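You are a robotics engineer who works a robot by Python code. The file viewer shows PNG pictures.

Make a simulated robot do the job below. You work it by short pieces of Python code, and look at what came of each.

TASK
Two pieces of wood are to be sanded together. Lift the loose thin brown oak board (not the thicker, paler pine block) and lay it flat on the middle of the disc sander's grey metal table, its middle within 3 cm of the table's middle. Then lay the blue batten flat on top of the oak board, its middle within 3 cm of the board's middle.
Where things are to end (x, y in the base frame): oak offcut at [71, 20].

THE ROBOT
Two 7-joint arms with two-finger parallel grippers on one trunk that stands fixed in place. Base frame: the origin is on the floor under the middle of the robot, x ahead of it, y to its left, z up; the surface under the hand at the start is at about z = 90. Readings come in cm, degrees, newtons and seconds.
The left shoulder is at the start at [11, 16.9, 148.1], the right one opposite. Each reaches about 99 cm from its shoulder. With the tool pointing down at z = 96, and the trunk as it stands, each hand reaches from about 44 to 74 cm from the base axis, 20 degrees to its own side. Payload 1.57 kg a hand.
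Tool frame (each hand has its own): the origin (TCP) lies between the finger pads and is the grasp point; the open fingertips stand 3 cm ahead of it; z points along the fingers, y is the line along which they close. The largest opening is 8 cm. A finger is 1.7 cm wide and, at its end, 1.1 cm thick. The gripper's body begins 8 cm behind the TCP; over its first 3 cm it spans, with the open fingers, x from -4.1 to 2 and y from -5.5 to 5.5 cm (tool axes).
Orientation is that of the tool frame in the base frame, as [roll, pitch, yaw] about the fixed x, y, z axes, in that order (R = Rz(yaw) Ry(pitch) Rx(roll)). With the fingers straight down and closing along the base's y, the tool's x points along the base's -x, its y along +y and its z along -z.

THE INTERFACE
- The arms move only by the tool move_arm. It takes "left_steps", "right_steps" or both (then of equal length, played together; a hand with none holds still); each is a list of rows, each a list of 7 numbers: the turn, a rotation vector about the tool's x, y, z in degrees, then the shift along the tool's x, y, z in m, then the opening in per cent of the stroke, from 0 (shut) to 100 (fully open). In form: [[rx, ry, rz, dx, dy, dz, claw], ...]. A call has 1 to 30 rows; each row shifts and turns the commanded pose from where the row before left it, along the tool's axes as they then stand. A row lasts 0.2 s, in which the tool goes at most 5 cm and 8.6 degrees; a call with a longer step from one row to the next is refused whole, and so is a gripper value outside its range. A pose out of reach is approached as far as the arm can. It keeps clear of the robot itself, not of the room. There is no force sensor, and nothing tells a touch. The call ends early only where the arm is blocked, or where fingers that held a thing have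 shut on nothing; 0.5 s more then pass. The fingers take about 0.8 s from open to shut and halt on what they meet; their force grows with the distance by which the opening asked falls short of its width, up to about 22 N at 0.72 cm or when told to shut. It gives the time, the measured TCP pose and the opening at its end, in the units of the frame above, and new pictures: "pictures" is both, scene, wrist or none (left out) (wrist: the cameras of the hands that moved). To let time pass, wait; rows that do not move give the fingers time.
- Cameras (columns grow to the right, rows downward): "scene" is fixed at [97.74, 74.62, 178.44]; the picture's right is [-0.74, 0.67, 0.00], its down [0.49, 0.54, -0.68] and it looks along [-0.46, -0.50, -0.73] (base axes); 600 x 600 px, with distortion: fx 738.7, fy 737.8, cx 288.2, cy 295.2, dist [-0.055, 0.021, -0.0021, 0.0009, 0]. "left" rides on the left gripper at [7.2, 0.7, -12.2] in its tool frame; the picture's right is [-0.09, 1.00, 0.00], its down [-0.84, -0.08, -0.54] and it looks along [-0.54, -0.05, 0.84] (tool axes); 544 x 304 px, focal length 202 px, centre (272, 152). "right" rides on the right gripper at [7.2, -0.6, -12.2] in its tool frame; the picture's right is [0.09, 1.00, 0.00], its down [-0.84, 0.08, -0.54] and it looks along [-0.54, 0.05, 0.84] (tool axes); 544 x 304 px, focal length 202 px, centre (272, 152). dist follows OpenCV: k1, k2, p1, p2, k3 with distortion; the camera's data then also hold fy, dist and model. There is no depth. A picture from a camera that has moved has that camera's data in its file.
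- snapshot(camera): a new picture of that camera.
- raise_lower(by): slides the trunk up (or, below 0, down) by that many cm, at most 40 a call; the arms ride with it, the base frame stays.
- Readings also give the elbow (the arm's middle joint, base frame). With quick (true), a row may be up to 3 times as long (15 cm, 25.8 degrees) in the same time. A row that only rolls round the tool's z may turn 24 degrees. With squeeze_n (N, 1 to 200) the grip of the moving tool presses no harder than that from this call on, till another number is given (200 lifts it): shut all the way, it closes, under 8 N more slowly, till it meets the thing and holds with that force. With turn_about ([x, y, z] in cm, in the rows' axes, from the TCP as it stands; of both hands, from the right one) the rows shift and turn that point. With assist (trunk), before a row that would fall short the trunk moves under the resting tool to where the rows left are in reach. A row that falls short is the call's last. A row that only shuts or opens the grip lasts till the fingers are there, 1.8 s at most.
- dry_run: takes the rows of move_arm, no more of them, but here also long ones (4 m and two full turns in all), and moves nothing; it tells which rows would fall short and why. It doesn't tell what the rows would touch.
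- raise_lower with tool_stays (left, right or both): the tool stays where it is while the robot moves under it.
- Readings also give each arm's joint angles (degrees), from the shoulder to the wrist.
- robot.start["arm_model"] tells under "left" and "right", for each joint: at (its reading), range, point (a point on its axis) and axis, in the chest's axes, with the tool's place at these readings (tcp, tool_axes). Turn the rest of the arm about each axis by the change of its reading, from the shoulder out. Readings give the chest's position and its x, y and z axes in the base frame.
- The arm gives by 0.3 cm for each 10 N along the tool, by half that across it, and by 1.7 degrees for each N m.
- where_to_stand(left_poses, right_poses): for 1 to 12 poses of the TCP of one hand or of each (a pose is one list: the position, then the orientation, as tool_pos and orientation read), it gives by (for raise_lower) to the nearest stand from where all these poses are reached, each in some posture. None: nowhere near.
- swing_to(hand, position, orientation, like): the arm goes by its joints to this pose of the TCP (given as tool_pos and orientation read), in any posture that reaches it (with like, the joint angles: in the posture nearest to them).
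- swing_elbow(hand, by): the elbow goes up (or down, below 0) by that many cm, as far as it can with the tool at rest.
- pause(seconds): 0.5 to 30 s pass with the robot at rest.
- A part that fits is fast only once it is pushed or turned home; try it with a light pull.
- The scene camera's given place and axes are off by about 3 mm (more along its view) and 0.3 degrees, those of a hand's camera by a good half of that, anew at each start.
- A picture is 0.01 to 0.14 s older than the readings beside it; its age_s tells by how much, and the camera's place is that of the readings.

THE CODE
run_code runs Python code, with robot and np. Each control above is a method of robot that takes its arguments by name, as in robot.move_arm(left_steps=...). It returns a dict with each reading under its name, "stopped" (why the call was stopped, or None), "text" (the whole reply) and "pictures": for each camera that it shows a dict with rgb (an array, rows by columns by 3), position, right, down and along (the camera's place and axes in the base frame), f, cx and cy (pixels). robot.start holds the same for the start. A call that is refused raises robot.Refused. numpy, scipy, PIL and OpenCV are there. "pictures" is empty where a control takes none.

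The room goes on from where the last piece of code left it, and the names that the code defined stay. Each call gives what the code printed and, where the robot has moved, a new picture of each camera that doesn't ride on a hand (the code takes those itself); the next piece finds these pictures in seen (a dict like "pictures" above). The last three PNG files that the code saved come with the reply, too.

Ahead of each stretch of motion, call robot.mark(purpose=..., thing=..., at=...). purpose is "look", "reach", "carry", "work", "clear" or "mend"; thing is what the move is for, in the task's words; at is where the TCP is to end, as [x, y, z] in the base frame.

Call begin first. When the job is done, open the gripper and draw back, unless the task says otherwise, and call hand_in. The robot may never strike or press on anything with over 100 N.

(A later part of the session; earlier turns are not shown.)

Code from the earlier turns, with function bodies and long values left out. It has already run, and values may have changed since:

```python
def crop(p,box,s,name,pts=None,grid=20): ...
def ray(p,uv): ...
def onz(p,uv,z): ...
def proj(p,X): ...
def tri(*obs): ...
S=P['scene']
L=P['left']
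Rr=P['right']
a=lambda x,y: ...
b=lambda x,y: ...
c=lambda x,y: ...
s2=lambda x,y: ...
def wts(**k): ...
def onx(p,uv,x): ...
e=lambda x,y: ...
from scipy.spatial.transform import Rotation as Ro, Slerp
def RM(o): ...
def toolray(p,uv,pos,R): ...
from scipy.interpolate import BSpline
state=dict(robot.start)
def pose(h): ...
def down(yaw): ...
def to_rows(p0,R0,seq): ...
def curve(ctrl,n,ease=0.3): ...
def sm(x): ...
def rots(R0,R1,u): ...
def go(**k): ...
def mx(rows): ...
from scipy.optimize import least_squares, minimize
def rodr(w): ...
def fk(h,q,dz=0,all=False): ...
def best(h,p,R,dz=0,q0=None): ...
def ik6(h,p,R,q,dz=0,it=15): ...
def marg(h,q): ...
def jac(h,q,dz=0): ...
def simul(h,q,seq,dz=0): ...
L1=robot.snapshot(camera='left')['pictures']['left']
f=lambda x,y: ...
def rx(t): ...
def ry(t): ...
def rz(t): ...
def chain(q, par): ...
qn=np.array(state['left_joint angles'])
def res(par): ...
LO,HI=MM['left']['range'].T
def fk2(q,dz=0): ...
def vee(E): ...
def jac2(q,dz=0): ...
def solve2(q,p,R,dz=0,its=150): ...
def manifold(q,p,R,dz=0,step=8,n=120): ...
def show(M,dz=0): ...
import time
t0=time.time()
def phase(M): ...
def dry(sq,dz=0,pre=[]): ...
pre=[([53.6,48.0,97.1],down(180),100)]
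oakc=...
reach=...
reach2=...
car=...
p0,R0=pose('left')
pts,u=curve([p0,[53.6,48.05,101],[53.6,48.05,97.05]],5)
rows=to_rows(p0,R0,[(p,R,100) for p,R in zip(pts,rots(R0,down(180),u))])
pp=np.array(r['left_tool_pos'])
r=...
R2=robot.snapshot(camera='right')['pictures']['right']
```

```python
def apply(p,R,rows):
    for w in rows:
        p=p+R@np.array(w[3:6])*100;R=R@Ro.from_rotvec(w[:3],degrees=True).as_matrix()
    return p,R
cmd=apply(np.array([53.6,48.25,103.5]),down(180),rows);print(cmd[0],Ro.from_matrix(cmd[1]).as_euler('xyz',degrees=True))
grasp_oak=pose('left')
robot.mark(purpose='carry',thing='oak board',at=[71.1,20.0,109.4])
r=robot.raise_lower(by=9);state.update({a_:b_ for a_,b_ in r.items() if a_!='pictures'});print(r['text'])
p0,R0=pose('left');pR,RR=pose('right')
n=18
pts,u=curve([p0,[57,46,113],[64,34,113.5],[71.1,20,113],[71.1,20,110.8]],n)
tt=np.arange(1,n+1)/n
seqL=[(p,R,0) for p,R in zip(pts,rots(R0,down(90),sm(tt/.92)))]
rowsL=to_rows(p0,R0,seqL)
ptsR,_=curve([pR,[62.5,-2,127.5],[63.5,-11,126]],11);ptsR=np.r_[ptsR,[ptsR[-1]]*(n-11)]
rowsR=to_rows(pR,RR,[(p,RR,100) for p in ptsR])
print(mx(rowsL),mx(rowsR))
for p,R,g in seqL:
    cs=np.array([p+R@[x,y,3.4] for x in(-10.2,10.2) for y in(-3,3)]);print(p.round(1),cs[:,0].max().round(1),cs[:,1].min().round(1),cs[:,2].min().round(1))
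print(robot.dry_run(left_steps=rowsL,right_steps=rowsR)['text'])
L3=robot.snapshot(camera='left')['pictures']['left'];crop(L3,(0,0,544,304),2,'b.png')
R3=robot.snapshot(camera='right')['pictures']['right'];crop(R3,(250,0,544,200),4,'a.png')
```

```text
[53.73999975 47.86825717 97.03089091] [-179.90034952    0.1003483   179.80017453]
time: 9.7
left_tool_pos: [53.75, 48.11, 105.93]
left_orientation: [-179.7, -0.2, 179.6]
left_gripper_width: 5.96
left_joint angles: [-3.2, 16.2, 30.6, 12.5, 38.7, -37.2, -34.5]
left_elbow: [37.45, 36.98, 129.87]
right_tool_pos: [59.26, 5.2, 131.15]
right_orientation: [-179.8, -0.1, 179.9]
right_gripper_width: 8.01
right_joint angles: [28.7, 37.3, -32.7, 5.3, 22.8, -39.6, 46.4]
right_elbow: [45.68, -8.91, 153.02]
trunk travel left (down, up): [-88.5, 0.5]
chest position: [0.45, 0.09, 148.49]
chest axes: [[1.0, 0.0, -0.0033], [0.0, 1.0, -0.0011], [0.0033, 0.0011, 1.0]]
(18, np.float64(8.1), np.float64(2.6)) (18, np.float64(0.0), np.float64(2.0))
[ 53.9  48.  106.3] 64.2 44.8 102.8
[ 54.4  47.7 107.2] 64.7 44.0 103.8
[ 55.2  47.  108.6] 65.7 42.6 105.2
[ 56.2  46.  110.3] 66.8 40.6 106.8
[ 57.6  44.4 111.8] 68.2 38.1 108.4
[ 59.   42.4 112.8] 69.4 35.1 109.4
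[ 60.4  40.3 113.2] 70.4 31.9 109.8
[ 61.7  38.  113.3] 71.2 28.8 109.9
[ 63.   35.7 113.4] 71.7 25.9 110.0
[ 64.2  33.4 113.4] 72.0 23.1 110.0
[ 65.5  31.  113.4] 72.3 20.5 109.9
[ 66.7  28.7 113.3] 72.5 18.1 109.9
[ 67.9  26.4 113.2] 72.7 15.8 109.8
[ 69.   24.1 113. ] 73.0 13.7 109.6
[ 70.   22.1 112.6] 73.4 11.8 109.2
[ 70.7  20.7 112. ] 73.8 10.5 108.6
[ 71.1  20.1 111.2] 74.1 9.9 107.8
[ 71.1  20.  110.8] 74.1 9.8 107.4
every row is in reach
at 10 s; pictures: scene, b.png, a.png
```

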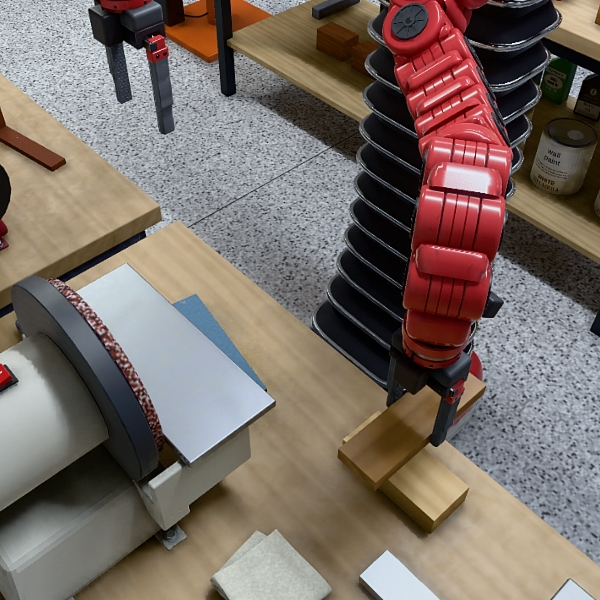

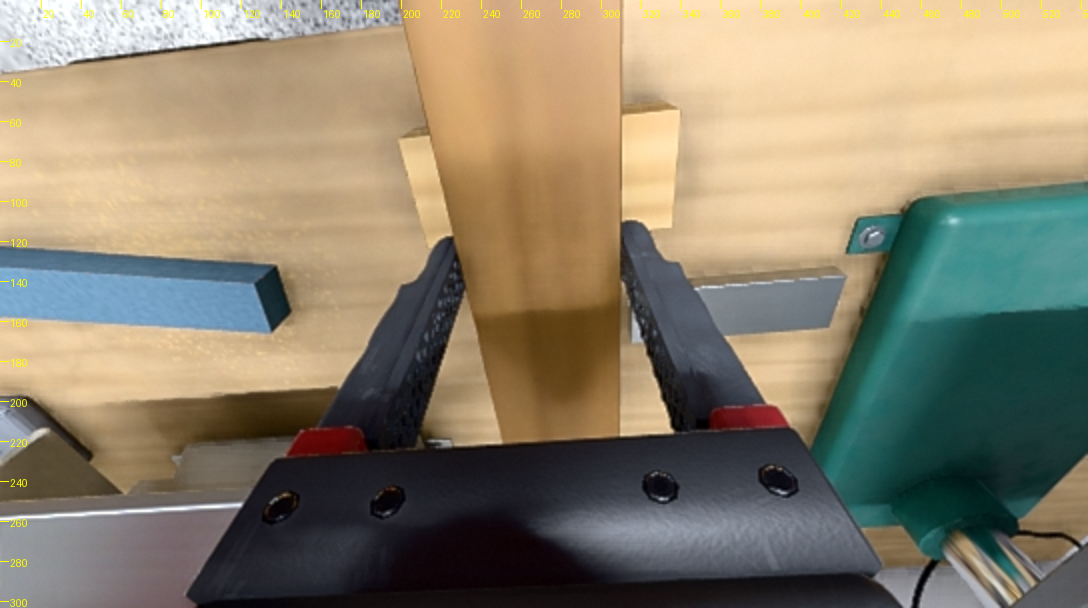

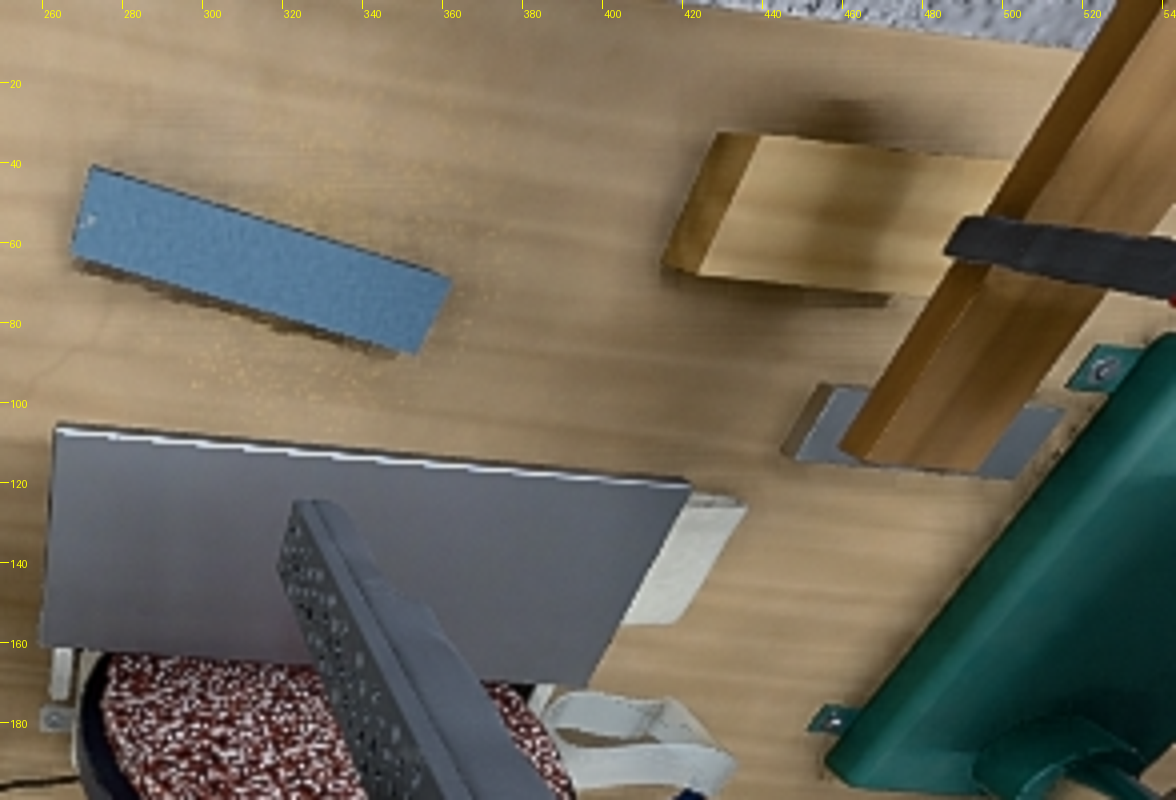

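```python
r=go(left_steps=rowsL,right_steps=rowsR,pictures='both')
L4=r['pictures']['left'];R4=r['pictures']['right'];S4=r['pictures']['scene']
pl,Rl=pose('left')
oak_t=np.array([grasp_oak[1].T@(np.array([x,y,z])-grasp_oak[0]) for x in(43.55,63.7) for y in(45,50.97) for z in (93.65,95.65)])
tab=[[65.2,4.2,106.05],[65.35,36.1,106.05],[77.85,36.05,106.05],[77.7,4.15,106.05]]
W=[pl+Rl@x for x in oak_t]+tab
crop(L4,(0,0,544,304),2,'b.png',[proj(L4,x) for x in W])
crop(R4,(330,40,544,220),6,'a.png',[proj(R4,x) for x in W])
crop(S4,(40,200,320,480),4,'c.png',[proj(S4,x) for x in W])
```

```text
time: 14.3
left_tool_pos: [71.25, 19.86, 110.9]
left_orientation: [179.6, 0.0, 90.2]
left_gripper_width: 5.96
left_joint angles: [-22.0, 29.5, 16.9, 0.5, 0.9, -30.1, -101.5]
left_elbow: [51.99, 16.03, 140.23]
right_tool_pos: [63.52, -11.09, 125.87]
right_orientation: [-179.9, -0.1, 179.9]
right_gripper_width: 8.01
right_joint angles: [51.3, 34.8, -36.7, 5.1, 14.9, -37.9, 27.6]
right_elbow: [45.83, -19.96, 149.21]
left joints allow a turn about the tool's z of: [80.0, -270.0]
right joints allow a turn about the tool's z of: [140.0, -200.0]
trunk travel left (down, up): [-88.5, 0.5]
chest position: [0.63, -0.05, 148.65]
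chest axes: [[1.0, 0.0, -0.0037], [0.0, 1.0, 0.0002], [0.0037, -0.0002, 1.0]]
at 14 s; pictures: scene, b.png, a.png, c.png
```

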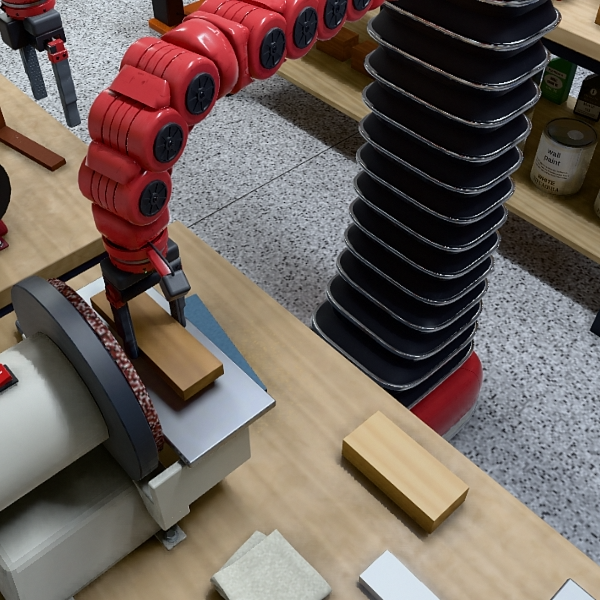

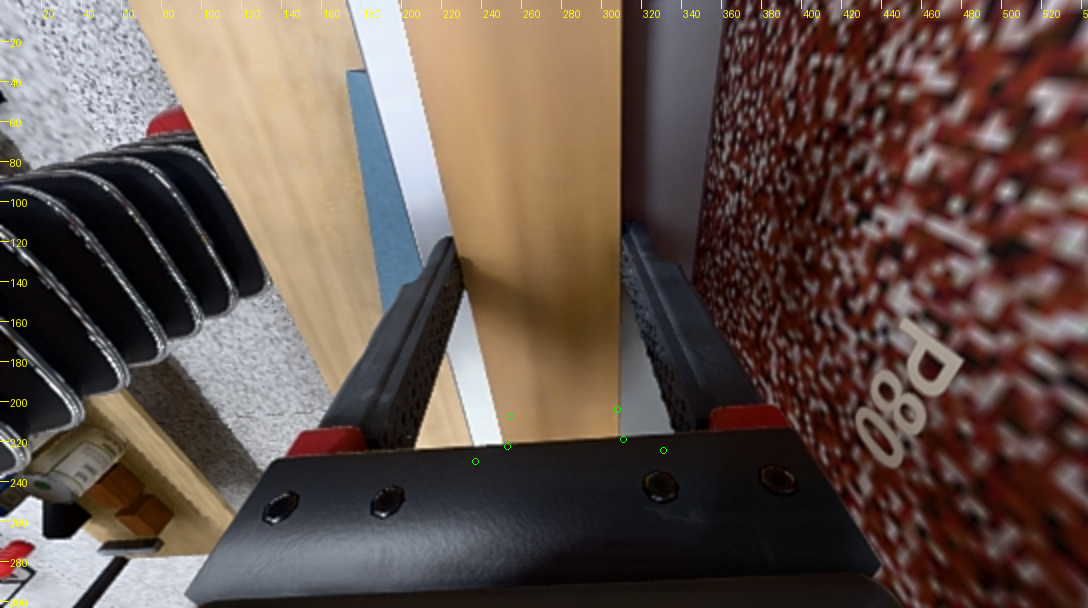

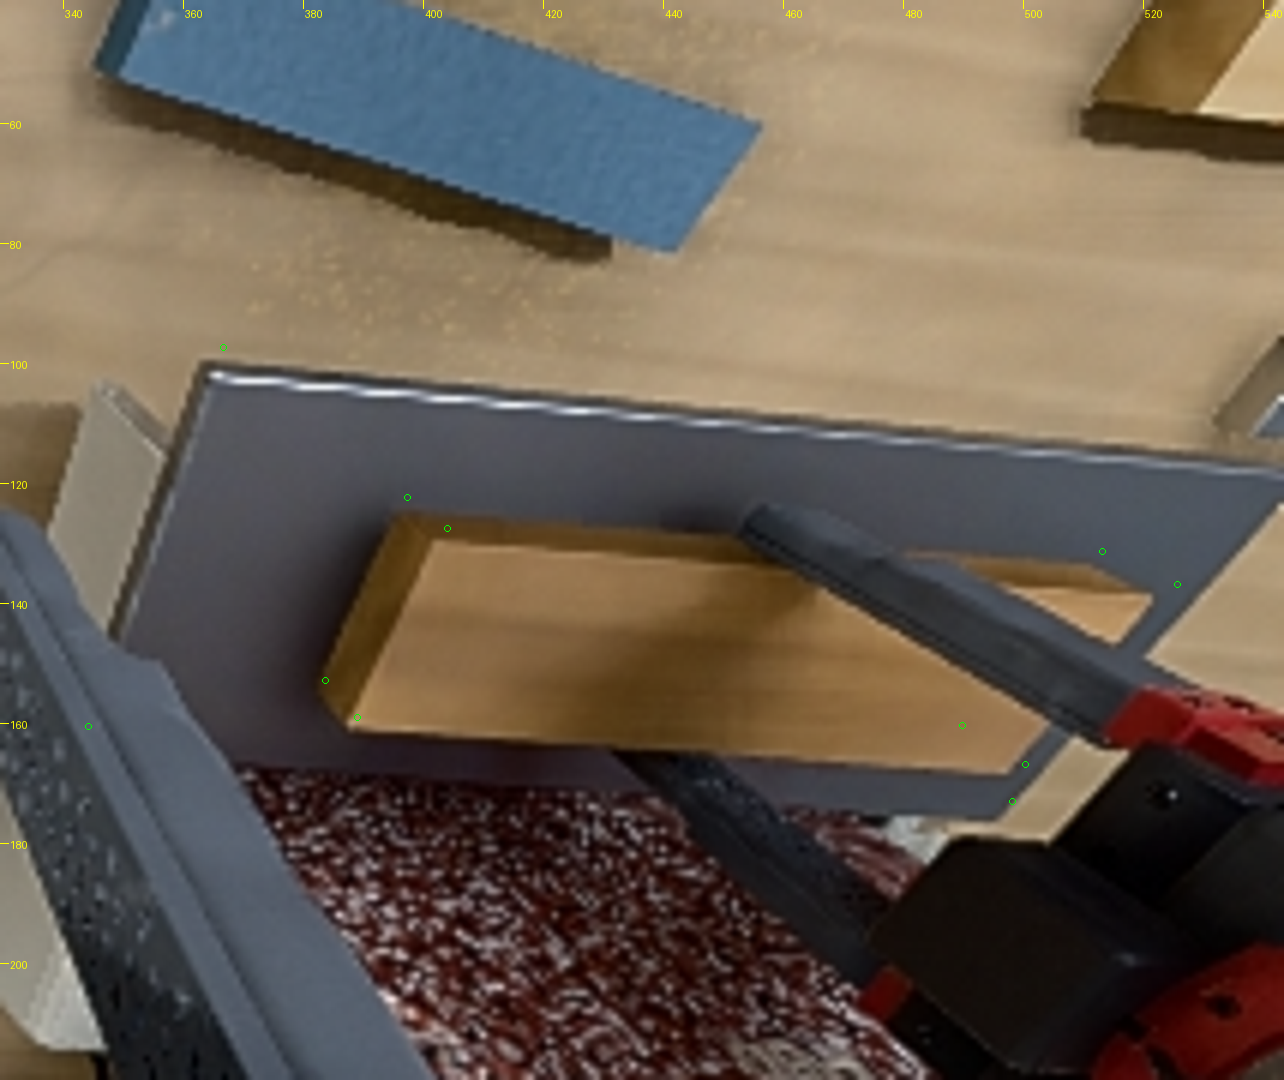

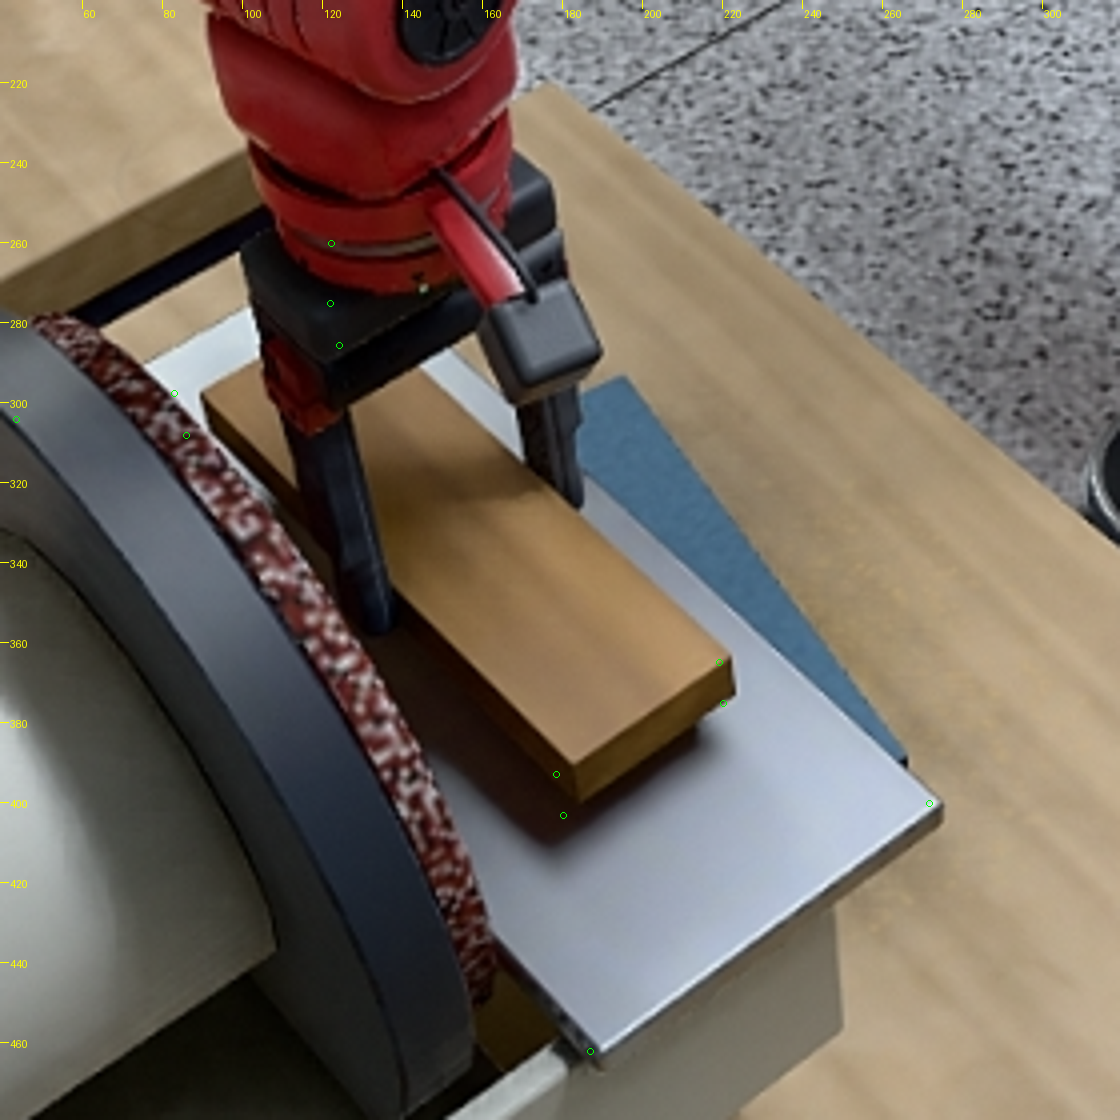

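```python
g4=lambda x,y:(330+x/6-.5,40+y/6-.5)
h4=lambda x,y:(40+x/4-.5,200+y/4-.5)
b3=lambda x,y:(250+x/4-.5,y/4-.5)
# boxes: cx,cy,ztop,yaw,hx,hy,thick ; corner (sx,sy,bottom)
B0={'oak':[53.6,48,95.65,0,10.1,3,2],'pine':[53.7,48.1,93.65,0,3.5,8,3.65],'bat':[59.25,15.3,92.85,-10.3,2.25,11,2.85],'tab':[71.5,20.1,106.05,0,6.25,16,1]}
O=[('s',S,'oak',1,-1,0,a(93,640)),('s',S,'oak',1,1,0,a(297,836)),('s',S,'oak',-1,1,0,a(920,271)),('s',S,'oak',-1,-1,0,a(716,106)),('s',S,'oak',1,-1,1,a(90,684)),('s',S,'oak',1,1,1,a(290,879)),
('r',Rr,'oak',1,-1,0,b(866,379)),('r',Rr,'oak',1,1,0,b(977,390)),('r',Rr,'oak',1,-1,1,b(838,366)),('l',L,'oak',1,1,0,c(830,343)),('l',L,'oak',-1,-1,0,c(627,100)),('l',L1,'oak',1,-1,0,f(610,730)),('l',L1,'oak',1,1,0,f(796,719)),
('s',S,'pine',-1,-1,0,a(351,181)),('s',S,'pine',1,-1,0,a(138,357)),('s',S,'pine',1,-1,1,a(131,450)),('s',S,'pine',1,1,0,a(685,847)),('s',S,'pine',-1,1,0,a(897,647)),('s',S,'pine',1,1,1,a(660,925)),
('r',Rr,'pine',-1,-1,0,b(905,65)),('r',Rr,'pine',1,-1,0,b(817,230)),('r',Rr,'pine',1,-1,1,b(764,217)),('r',Rr,'pine',1,1,0,b(1128,261)),('l',L,'pine',-1,-1,0,c(607,177)),('l',L,'pine',1,1,0,c(886,245)),('l',L1,'pine',-1,-1,0,f(356,304)),('l',L1,'pine',-1,1,0,f(972,245)),('l',L1,'pine',-1,1,1,f(936,224)),('l',L1,'pine',-1,-1,1,f(394,277)),
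('s',S,'bat',-1,-1,0,e(785,214)),('r',Rr,'bat',-1,-1,0,b(92,101)),('r',Rr,'bat',-1,1,0,b(521,236)),('r',Rr,'bat',1,1,0,b(477,321)),('r',Rr,'bat',1,-1,0,b(68,207)),
('l',L,'bat',-1,-1,0,c(137,264)),('l',L,'bat',-1,1,0,c(472,284)),('l',L,'bat',1,1,0,c(491,327)),('l',L,'bat',1,-1,0,c(168,309)),('l',L1,'bat',-1,1,0,f(49,605)),('l',L1,'bat',1,1,0,f(89,710)),('l',L1,'bat',-1,1,1,f(102,566)),('l',L1,'bat',1,1,1,f(134,664)),
('r',R4,'bat',1,-1,0,g4(119,78)),('r',R4,'bat',1,1,0,g4(677,253)),('r',R4,'bat',-1,1,0,g4(763,125)),
('s',S,'tab',-1,-1,0,e(507,92)),('s',S,'tab',-1,1,0,e(1102,644)),('s',S,'tab',1,1,0,e(760,893)),('r',Rr,'tab',-1,-1,0,b(49,432)),('r',Rr,'tab',-1,1,0,b(834,496)),('r',Rr,'tab',1,1,0,b(682,719)),('r',Rr,'tab',1,-1,0,b(33,675)),('l',L,'tab',-1,-1,0,c(29,544)),('l',L,'tab',1,-1,0,c(172,642)),
('r',R3,'tab',-1,-1,0,b3(56,429)),('r',R3,'tab',-1,1,0,b3(692,486)),('r',R3,'tab',1,1,0,b3(586,685)),('r',R3,'tab',1,-1,0,b3(41,646)),('r',R4,'tab',-1,-1,0,g4(209,373)),('r',R4,'tab',1,1,0,g4(998,818)),
('r',R4,'held',1,-1,0,g4(434,539)),('r',R4,'held',1,1,0,g4(349,727)),('r',R4,'held',-1,1,0,g4(1008,774)),('r',R4,'held',-1,-1,0,g4(1154,595)),('r',R4,'held',1,-1,1,g4(396,511)),('r',R4,'held',1,1,1,g4(317,690)),
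('s',S4,'held',1,1,0,h4(201,392)),('s',S4,'held',-1,1,0,h4(577,764)),('s',S4,'held',-1,-1,0,h4(731,656)),('s',S4,'held',-1,-1,1,h4(735,695)),('s',S4,'held',-1,1,1,h4(581,803))]
names=list(B0)
def corner(B,sx,sy,bt): return np.array([B[0],B[1],B[2]-bt*B[6]])+rz(np.radians(B[3]))@[sx*B[4],sy*B[5],0]
def fix(p,x):
    A=np.array([p['right'],p['down'],p['along']]).T;q=dict(p);q['position']=p['position']+A@x[:3];A=A@rodr(np.radians(x[3:]));q['right'],q['down'],q['along']=A.T;return q
def unpack(x): return {k:x[6*i:6*i+6] for i,k in enumerate('slr')},{k:x[18+7*i:25+7*i] for i,k in enumerate(names)}
def resb(x):
    Cx,B=unpack(x);out=[]
    for cam,p,n_,sx,sy,bt,uv in O:
        X=corner(B['oak' if n_=='held' else n_],sx,sy,bt)
        if n_=='held': X=pl+Rl@grasp_oak[1].T@(X-grasp_oak[0])
        out+=list((proj(fix(p,Cx[cam]),X)-uv)/.8)
    out+=list(Cx['s']/[.3,.3,.5,.3,.3,.3])+list(Cx['l']/.2)+list(Cx['r']/.2)
    out+=[(B['oak'][2]-B['oak'][6]-B['pine'][2])/.02,(B['pine'][2]-B['pine'][6]-B['bat'][2]+B['bat'][6])/.02]
    return np.array(out)
x0=np.r_[np.zeros(18),np.concatenate([B0[k] for k in names])]
sol=least_squares(resb,x0,loss='soft_l1');CX,BX=unpack(sol.x)
print(np.sqrt((sol.fun**2).mean()));
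for k in CX:print(k,CX[k].round(2))
for k in BX:print(k,BX[k].round(2))
print([ (pl+Rl@grasp_oak[1].T@(corner(BX['oak'],sx,sy,1)-grasp_oak[0])).round(2) for sx in(-1,1) for sy in(-1,1)])
for q in [(350,0),(420,265),(472,440)]: print('table edge',onz(fix(L4,CX['l']),s2(*q),BX['tab'][2]).round(2))
for q in [(722,20),(693,270)]: print('disc foot',onz(fix(L4,CX['l']),s2(*q),BX['tab'][2]).round(2))
for q in [(347,71),(383,308)]: print('batten edge',onz(fix(L4,CX['l']),s2(*q),BX['bat'][2]).round(2))
print([corner(BX['bat'],sx,sy,0).round(2) for sx in(-1,1) for sy in(-1,1)])
```

```text
0.5135500905346427
s [-0.08  0.07 -0.83  0.05 -0.38 -0.36]
l [ 0.19  0.1   0.13 -0.    0.07 -0.28]
r [ 0.01 -0.03 -0.04  0.11 -0.   -0.21]
oak [53.86 48.12 95.52  0.36  9.97  2.95  1.95]
pine [53.87 48.12 93.57  0.39  3.47  7.98  3.64]
bat [59.54 15.33 92.75 -9.75  2.23 11.02  2.82]
tab [ 71.99  20.07 105.89   0.31   6.34  15.93   7.36]
[array([ 68.29,  29.72, 107.47]), array([ 74.19,  29.82, 107.52]), array([ 68.63,   9.78, 107.44]), array([ 74.52,   9.88, 107.49])]
table edge [ 65.5   28.79 105.89]
table edge [ 65.37  18.71 105.89]
table edge [ 65.57   6.04 105.89]
disc foot [ 78.2   27.2  105.89]
disc foot [ 78.34  17.35 105.89]
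batten edge [59.13 26.61 92.75]
batten edge [55.98  8.42 92.75]
[array([55.47,  4.84, 92.75]), array([59.21, 26.57, 92.75]), array([59.87,  4.08, 92.75]), array([63.6 , 25.81, 92.75])]
at 14 s; pictures: none, as the robot has not moved
```

```python
p0,R0=pose('left')
pts,u=curve([p0,p0+[0,0.2,-1.65]],3)
r=go(left_steps=to_rows(p0,R0,[(p,R0,0) for p in pts]),pictures='both')
S5=r['pictures']['scene'];crop(S5,(40,200,320,480),4,'c.png')
C0=np.array(state['chest position']);CA=np.array(state['chest axes']).T
print(fk2(state['left_joint angles']))
```

```text
time: 15.1
left_tool_pos: [71.23, 19.98, 109.6]
left_orientation: [179.6, -0.1, 90.2]
left_gripper_width: 5.96
left_joint angles: [-20.7, 29.1, 16.1, 0.3, 1.4, -29.5, -101.1]
left_elbow: [52.06, 16.45, 139.48]
right_tool_pos: [63.51, -11.09, 125.88]
right_orientation: [-179.9, -0.1, 179.9]
right_gripper_width: 8.01
right_joint angles: [51.3, 34.8, -36.7, 5.1, 14.8, -37.9, 27.6]
right_elbow: [45.83, -19.96, 149.21]
left joints allow a turn about the tool's z of: [80.0, -270.0]
trunk travel left (down, up): [-88.5, 0.5]
chest position: [0.63, -0.04, 148.66]
chest axes: [[1.0, 0.0, -0.0036], [0.0, 1.0, 0.0001], [0.0036, -0.0001, 1.0]]
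(array([ 70.94054662,  19.95795055, 109.67934184]), array([[-0.00693922,  0.99996635,  0.00566579],
       [ 0.99996846,  0.00691675,  0.00390493],
       [ 0.00386561,  0.0056927 , -0.99998281]]), array([ 52.18893539,  16.0621221 , 139.35032013]))
at 15 s; pictures: scene, c.png
```

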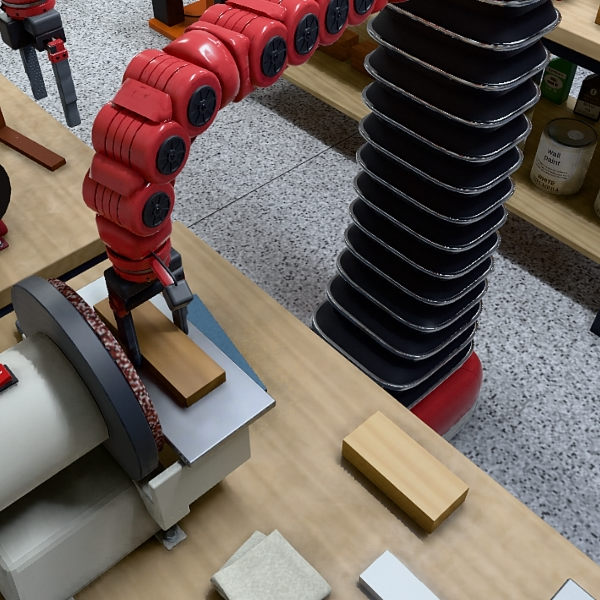

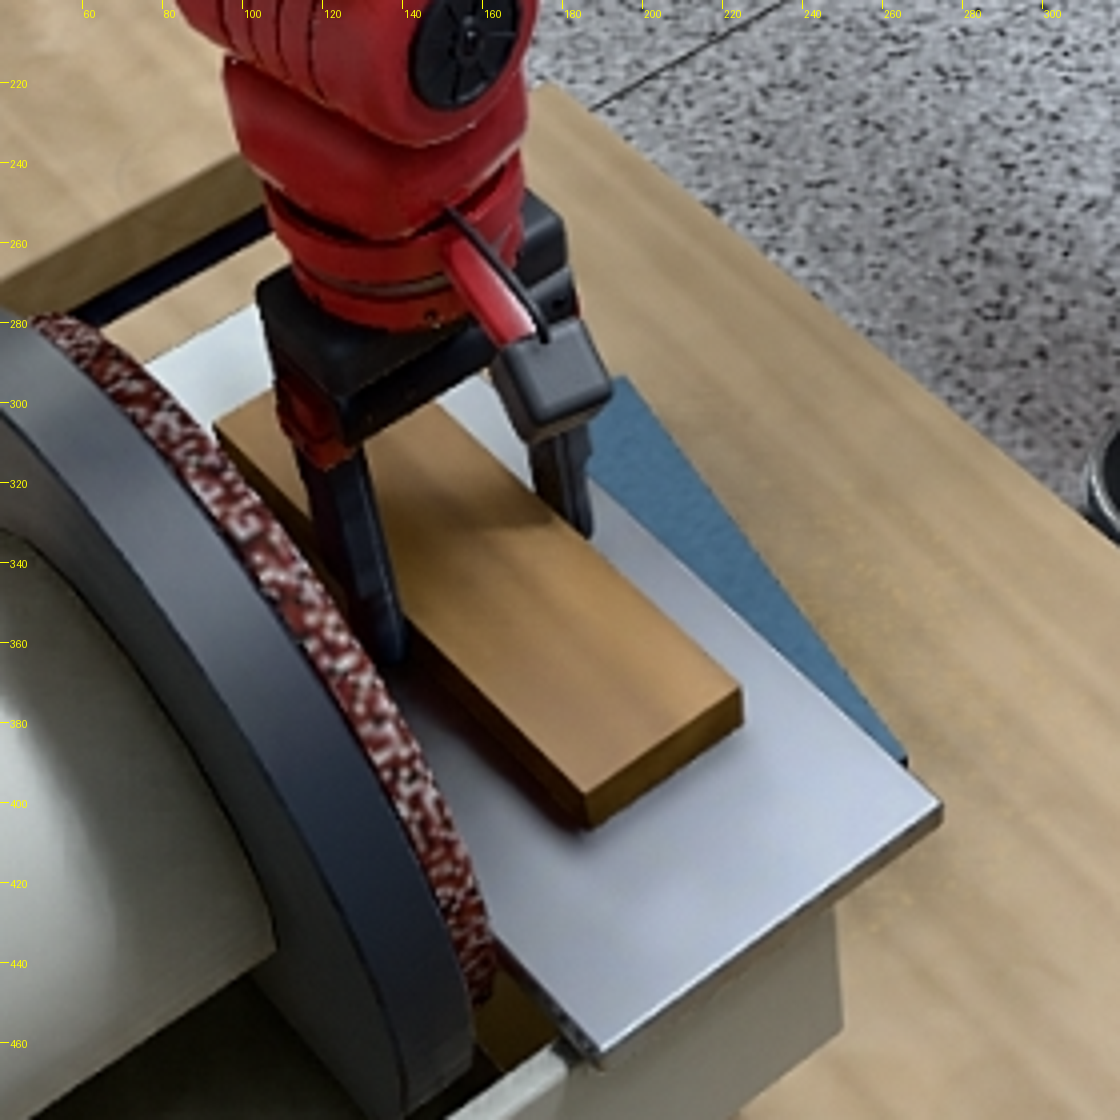

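```python
def boxpts(x0,x1,y0,y1,z0,z1,st=.5):
    g=[np.linspace(a_,b_,max(2,int((b_-a_)/st)+1)) for a_,b_ in((x0,x1),(y0,y1),(z0,z1))]
    return np.stack(np.meshgrid(*g),-1).reshape(-1,3)
def cyl(r_,z0,z1):
    return np.array([[r_*np.cos(t),r_*np.sin(t),z] for t in np.linspace(0,6.283,36) for z in np.arange(z0,z1+.01,.5)])
BODY=np.r_[boxpts(-4.1,2,-4,4,-12,-8),cyl(3.8,-15.5,-11.5),cyl(5.2,-26,-15.5),boxpts(5.2,9.7,-1.3,2.7,-15,-11)]
def grip(w): return np.r_[BODY,boxpts(-.85,.85,w/2,w/2+1.3,-7,3),boxpts(-.85,.85,-w/2-1.3,-w/2,-7,3),boxpts(-1.3,1.3,-w/2-1.6,w/2+1.6,-10,-6.3)]
OBS={'table':([65.35,4,104.8],[78.3,36.1,106.2]),'oak':([68.3,9.8,106.2],[74.4,30,108.2]),'disc':([78.1,7,95],[84,33,122]),'under':([67.5,2,90],[80,38,105])}
def clear(pts,p,R):
    X=p+pts@R.T
    return {k:round(float(np.linalg.norm(np.maximum(np.maximum(np.array(lo)-X,X-np.array(hi)),0),axis=1).min()),1) for k,(lo,hi) in OBS.items()}
def tpose(t,yaw): return ry(np.radians(t))@down(yaw)
def curveN(ctrl,n,ease=.3):
    ctrl=np.array(ctrl,float);k=min(2,len(ctrl)-1)
    t=np.r_[[0]*k,np.linspace(0,1,len(ctrl)-k+1),[1]*k]
    D=BSpline(t,ctrl,k)(np.linspace(0,1,1001)); s=np.r_[0,np.cumsum(np.linalg.norm(np.diff(D[:,:3],axis=0),axis=1))]
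    tt=(np.arange(n)+.5)/n; v=np.sin(np.clip(np.minimum(tt,1-tt)/ease,0,1)*np.pi/2); u=np.cumsum(v)/v.sum()
    return np.stack([np.interp(u*s[-1],s,D[:,i]) for i in range(D.shape[1])],1)
def report(Wp,held=None):
    q=np.array(state['left_joint angles'])
    for w in Wp:
        R=tpose(w[3],w[4]);M=manifold(q,w[:3],R,step=5,n=200);M=M[M[:,2]>0]
        mm=np.minimum(M-LO,HI-M);i=mm.min(1).argmax();q=M[i]
        print(w.round(1),q.round(0),mm[i].min().round(1),list(clear(grip(w[5]*.08 if held is None else 4.5),w[:3],R).values()),'' if held is None else list(clear(held,w[:3],R).values()))
p0,R0=pose('left')
pc=p0-[0,0,.3]
Wp=curveN([[*pc,0,90,90],[71.2,20,113.2,0,90,90],[66,19.2,113.3,5,87,86],[59.8,17.5,112.2,14,83,82],[59.0,16,105.5,10,80.5,80],[59.4,15.3,101,2,80.2,80],[59.4,15.3,98.3,0,80.2,80]],17)
report(Wp)
rowsB=to_rows(pc,R0,[(w[:3],tpose(w[3],w[4]),w[5]) for w in Wp]);print(mx(rowsB))
print(robot.dry_run(left_steps=rowsB)['text'])
```

```text
[ 71.2  20.  109.6   0.   90.   90. ] [ -17.   28.   14.    2.    3.  -31. -100.] 8.2 [0.4, 0.4, 1.7, 1.6] 
[ 71.1  20.  110.5   0.1  90.   89.9] [ -18.   28.   15.    2.    3.  -32. -101.] 7.5 [1.3, 0.3, 1.7, 2.5] 
[ 70.7  19.9 111.9   0.5  89.7  89.6] [ -22.   30.   17.    1.    1.  -31. -102.] 7.4 [2.7, 0.7, 2.1, 3.9] 
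[ 69.4  19.7 113.1   1.7  89.   88.6] [ -28.   30.   21.    1.    0.  -32. -105.] 6.7 [3.8, 1.8, 3.3, 5.0] 
[ 67.4  19.4 113.2   3.7  87.8  87.1] [ -34.   31.   25.   -0.   -3.  -32. -108.] 5.9 [3.7, 1.7, 5.0, 4.9] 
[ 65.3  19.  113.1   6.2  86.5  85.6] [ -39.   31.   28.   -0.   -5.  -32. -110.] 5.8 [3.4, 1.4, 6.6, 4.6] 
[ 63.3  18.5 112.8   8.9  85.3  84.3] [ -43.   31.   30.   -0.   -6.  -33. -112.] 5.7 [2.9, 1.2, 8.2, 4.1] 
[ 61.4  17.9 112.2  11.5  84.   83. ] [ -46.   31.   32.   -1.   -7.  -33. -113.] 4.4 [2.2, 2.9, 9.6, 4.0] 
[ 60.   17.3 110.9  12.6  82.7  81.8] [ -48.   33.   33.   -3.  -11.  -31. -114.] 3.0 [1.6, 4.0, 10.0, 4.1] 
[ 59.4  16.8 108.9  12.1  81.8  81. ] [ -48.   34.   33.   -5.  -15.  -28. -113.] 2.6 [1.8, 4.2, 10.4, 4.1] 
[ 59.2  16.3 106.9  10.6  81.1  80.5] [ -46.   35.   33.   -8.  -18.  -25. -112.] 2.0 [1.6, 4.1, 10.6, 3.9] 
[ 59.1  15.9 104.9   8.4  80.6  80.1] [ -47.   35.   34.   -9.  -17.  -23. -112.] 2.0 [1.4, 4.0, 11.1, 3.7] 
[ 59.2  15.6 102.8   5.3  80.3  80. ] [ -45.   36.   34.  -11.  -20.  -20. -110.] 1.4 [1.2, 3.6, 11.8, 3.5] 
[ 59.3  15.4 101.    2.6  80.2  80. ] [-42.  11.  32.  14.  52. -36. -89.] 2.8 [1.2, 3.7, 12.6, 3.4] 
[59.4 15.3 99.6  1.1 80.2 80. ] [-42.  10.  32.  15.  53. -35. -88.] 3.9 [0.9, 3.8, 13.1, 3.1] 
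[59.4 15.3 98.6  0.2 80.2 80. ] [-41.  10.  32.  15.  53. -34. -87.] 4.4 [1.0, 3.9, 13.4, 3.1] 
[59.4 15.3 98.3  0.  80.2 80. ] [-41.  10.  31.  15.  53. -34. -87.] 4.5 [1.0, 3.9, 13.5, 3.1] 
(17, np.float64(3.2), np.float64(2.1))
every row is in reach
at 15 s; pictures: scene
```

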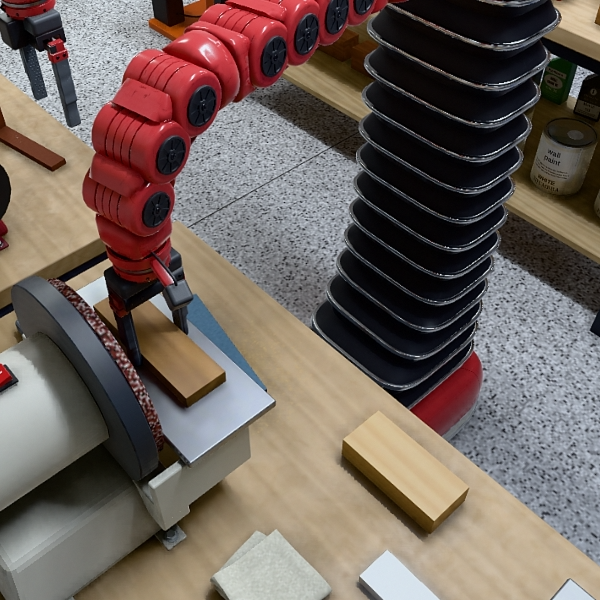

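```python
robot.mark(purpose='clear',thing='oak board',at=[71.1,20,113.0])
p0,R0=pose('left')
pts,u=curve([pc,[71.1,20,113.0]],3)
r=go(left_steps=[[0,0,0,0,0,0,92]]+to_rows(pc,R0,[(p,R0,92) for p in pts]),pictures='wrist')
L5=r['pictures']['left'];crop(L5,(0,0,544,304),2,'b.png')
p0,R0=pose('left')
Wp=curveN([[*p0,0,90,92],[66,19.2,113.6,5,87,86],[59.3,17.5,112.5,14,83,78],[58.5,16,105.5,10.5,80.5,78],[59.0,15.3,101,2.5,80.2,78],[59.2,15.3,98.0,0,80.2,78]],14)
report(Wp)
rowsB=to_rows(p0,R0,[(w[:3],tpose(w[3],w[4]),w[5]) for w in Wp]);print(mx(rowsB))
print(robot.dry_run(left_steps=rowsB)['text'])
```

```text
time: 17.0
left_tool_pos: [71.02, 20.04, 112.86]
left_orientation: [179.6, -0.1, 90.2]
left_gripper_width: 7.37
left_joint angles: [-24.3, 29.9, 18.5, 1.2, 0.3, -31.3, -102.4]
left_elbow: [51.65, 15.74, 141.57]
right_tool_pos: [63.52, -11.1, 125.87]
right_orientation: [-179.9, -0.1, 179.9]
right_gripper_width: 8.01
right_joint angles: [51.3, 34.8, -36.6, 5.1, 14.9, -37.9, 27.6]
right_elbow: [45.83, -19.96, 149.21]
left joints allow a turn about the tool's z of: [70.0, -270.0]
trunk travel left (down, up): [-88.5, 0.5]
chest position: [0.63, -0.05, 148.65]
chest axes: [[1.0, 0.0, -0.0036], [0.0, 1.0, 0.0002], [0.0036, -0.0002, 1.0]]
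[ 70.6  20.  112.9   0.4  89.7  91.5] [ -24.   30.   18.    1.    0.  -32. -103.] 7.2 [3.7, 1.7, 2.2, 4.9] 
[ 69.4  19.8 113.1   1.7  89.   90. ] [ -28.   30.   21.    2.    0.  -32. -105.] 6.7 [3.7, 1.7, 3.3, 4.9] 
[ 67.5  19.4 113.2   3.7  87.9  87.8] [ -34.   31.   24.   -0.   -3.  -32. -108.] 6.0 [3.7, 1.7, 4.9, 4.9] 
[ 65.3  19.  113.3   6.2  86.6  85.1] [ -39.   31.   28.   -0.   -5.  -33. -110.] 5.9 [3.6, 1.6, 6.7, 4.8] 
[ 63.   18.4 113.1   9.1  85.2  82.4] [ -44.   31.   31.   -0.   -6.  -33. -112.] 5.4 [3.2, 1.7, 8.6, 4.4] 
[ 60.8  17.8 112.4  11.7  83.8  79.9] [ -47.   33.   33.   -2.  -12.  -32. -113.] 3.4 [2.4, 3.6, 10.1, 4.5] 
[ 59.3  17.2 110.7  12.7  82.5  78.3] [ -48.   34.   34.   -5.  -16.  -30. -113.] 2.1 [2.3, 4.8, 10.6, 4.8] 
[ 58.8  16.6 108.5  12.   81.6  78. ] [ -47.   35.   34.   -7.  -19.  -27. -112.] 1.5 [2.3, 4.8, 10.8, 4.7] 
[ 58.7  16.2 106.2  10.3  80.9  78. ] [ -47.   35.   34.   -8.  -18.  -25. -112.] 1.6 [2.1, 4.6, 11.1, 4.4] 
[ 58.7  15.7 103.8   7.5  80.4  78. ] [ -45.   36.   34.  -11.  -21.  -21. -110.] 1.2 [1.8, 4.1, 11.7, 4.1] 
[ 58.9  15.4 101.6   3.9  80.3  78. ] [-42.  11.  33.  14.  53. -37. -89.] 2.1 [1.6, 4.0, 12.6, 3.8] 
[59.1 15.3 99.7  1.6 80.2 78. ] [-42.  10.  33.  15.  54. -35. -87.] 3.5 [1.2, 4.1, 13.2, 3.5] 
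[59.2 15.3 98.4  0.4 80.2 78. ] [-38.  10.  30.  15.  51. -35. -86.] 4.2 [1.3, 4.2, 13.6, 3.4] 
[59.2 15.3 98.   0.  80.2 78. ] [-38.  10.  30.  15.  51. -34. -86.] 4.6 [1.3, 4.2, 13.7, 3.4] 
(14, np.float64(3.6), np.float64(2.4))
every row is in reach
at 17 s; pictures: scene, b.png
```

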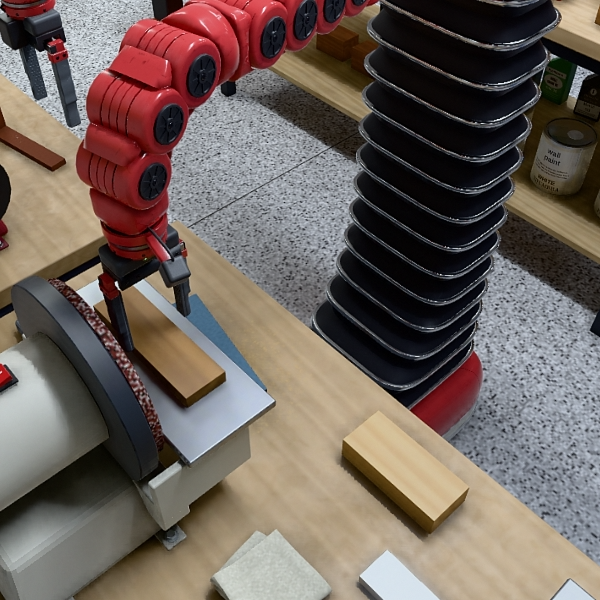

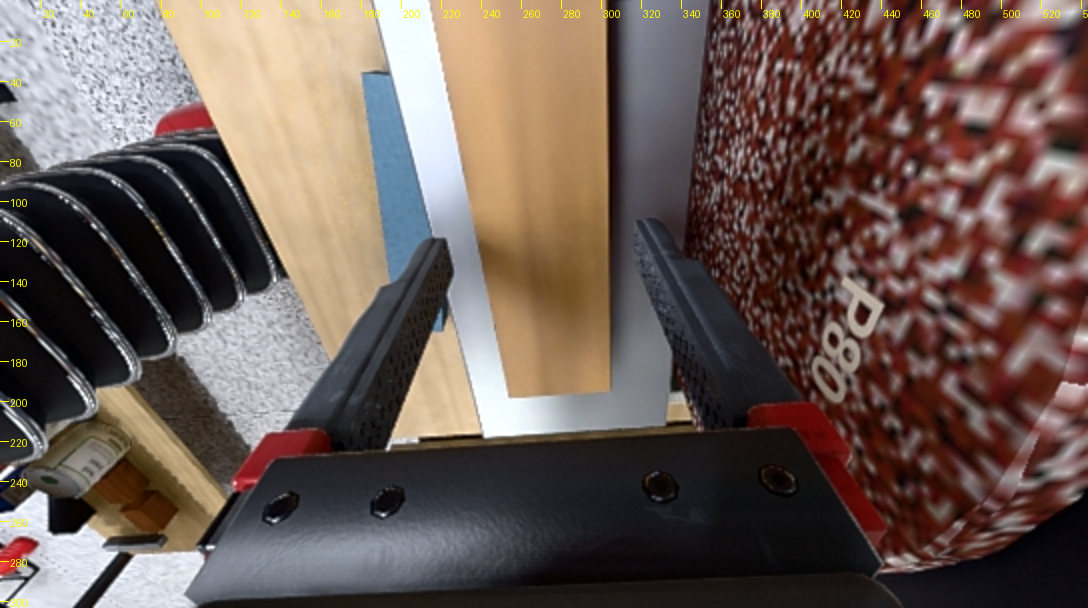

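```python
robot.mark(purpose='reach',thing='blue batten',at=[59.4,15.3,93.6])
r=go(left_steps=rowsB,pictures='both')
L6=r['pictures']['left'];S6=r['pictures']['scene']
Bb=BX['bat']
W=[corner(Bb,sx,sy,0) for sx in(-1,1) for sy in(-1,-.5,0,.5,1)]
crop(L6,(100,0,480,260),3,'b.png',[proj(fix(L6,CX['l']),x) for x in W])
R6=robot.snapshot(camera='right')['pictures']['right'];crop(R6,(320,0,544,200),5,'a.png')
crop(S6,(40,200,320,480),4,'c.png')
```

```text
time: 20.9
left_tool_pos: [59.18, 15.46, 98.01]
left_orientation: [-179.7, 0.0, 80.1]
left_gripper_width: 6.27
left_joint angles: [-46.1, 33.8, 34.4, -12.4, -15.0, -15.2, -111.6]
left_elbow: [46.9, 12.93, 137.94]
right_tool_pos: [63.5, -11.13, 125.87]
right_orientation: [-179.9, -0.1, 179.9]
right_gripper_width: 8.01
right_joint angles: [51.1, 34.8, -36.5, 5.1, 14.9, -37.9, 27.6]
right_elbow: [45.89, -20.24, 148.87]
left joints allow a turn about the tool's z of: [70.0, -280.0]
trunk travel left (down, up): [-88.5, 0.5]
chest position: [0.56, -0.02, 148.57]
chest axes: [[1.0, 0.0, -0.0033], [0.0, 1.0, 0.0004], [0.0033, -0.0004, 1.0]]
at 21 s; pictures: scene, b.png, a.png, c.png
```

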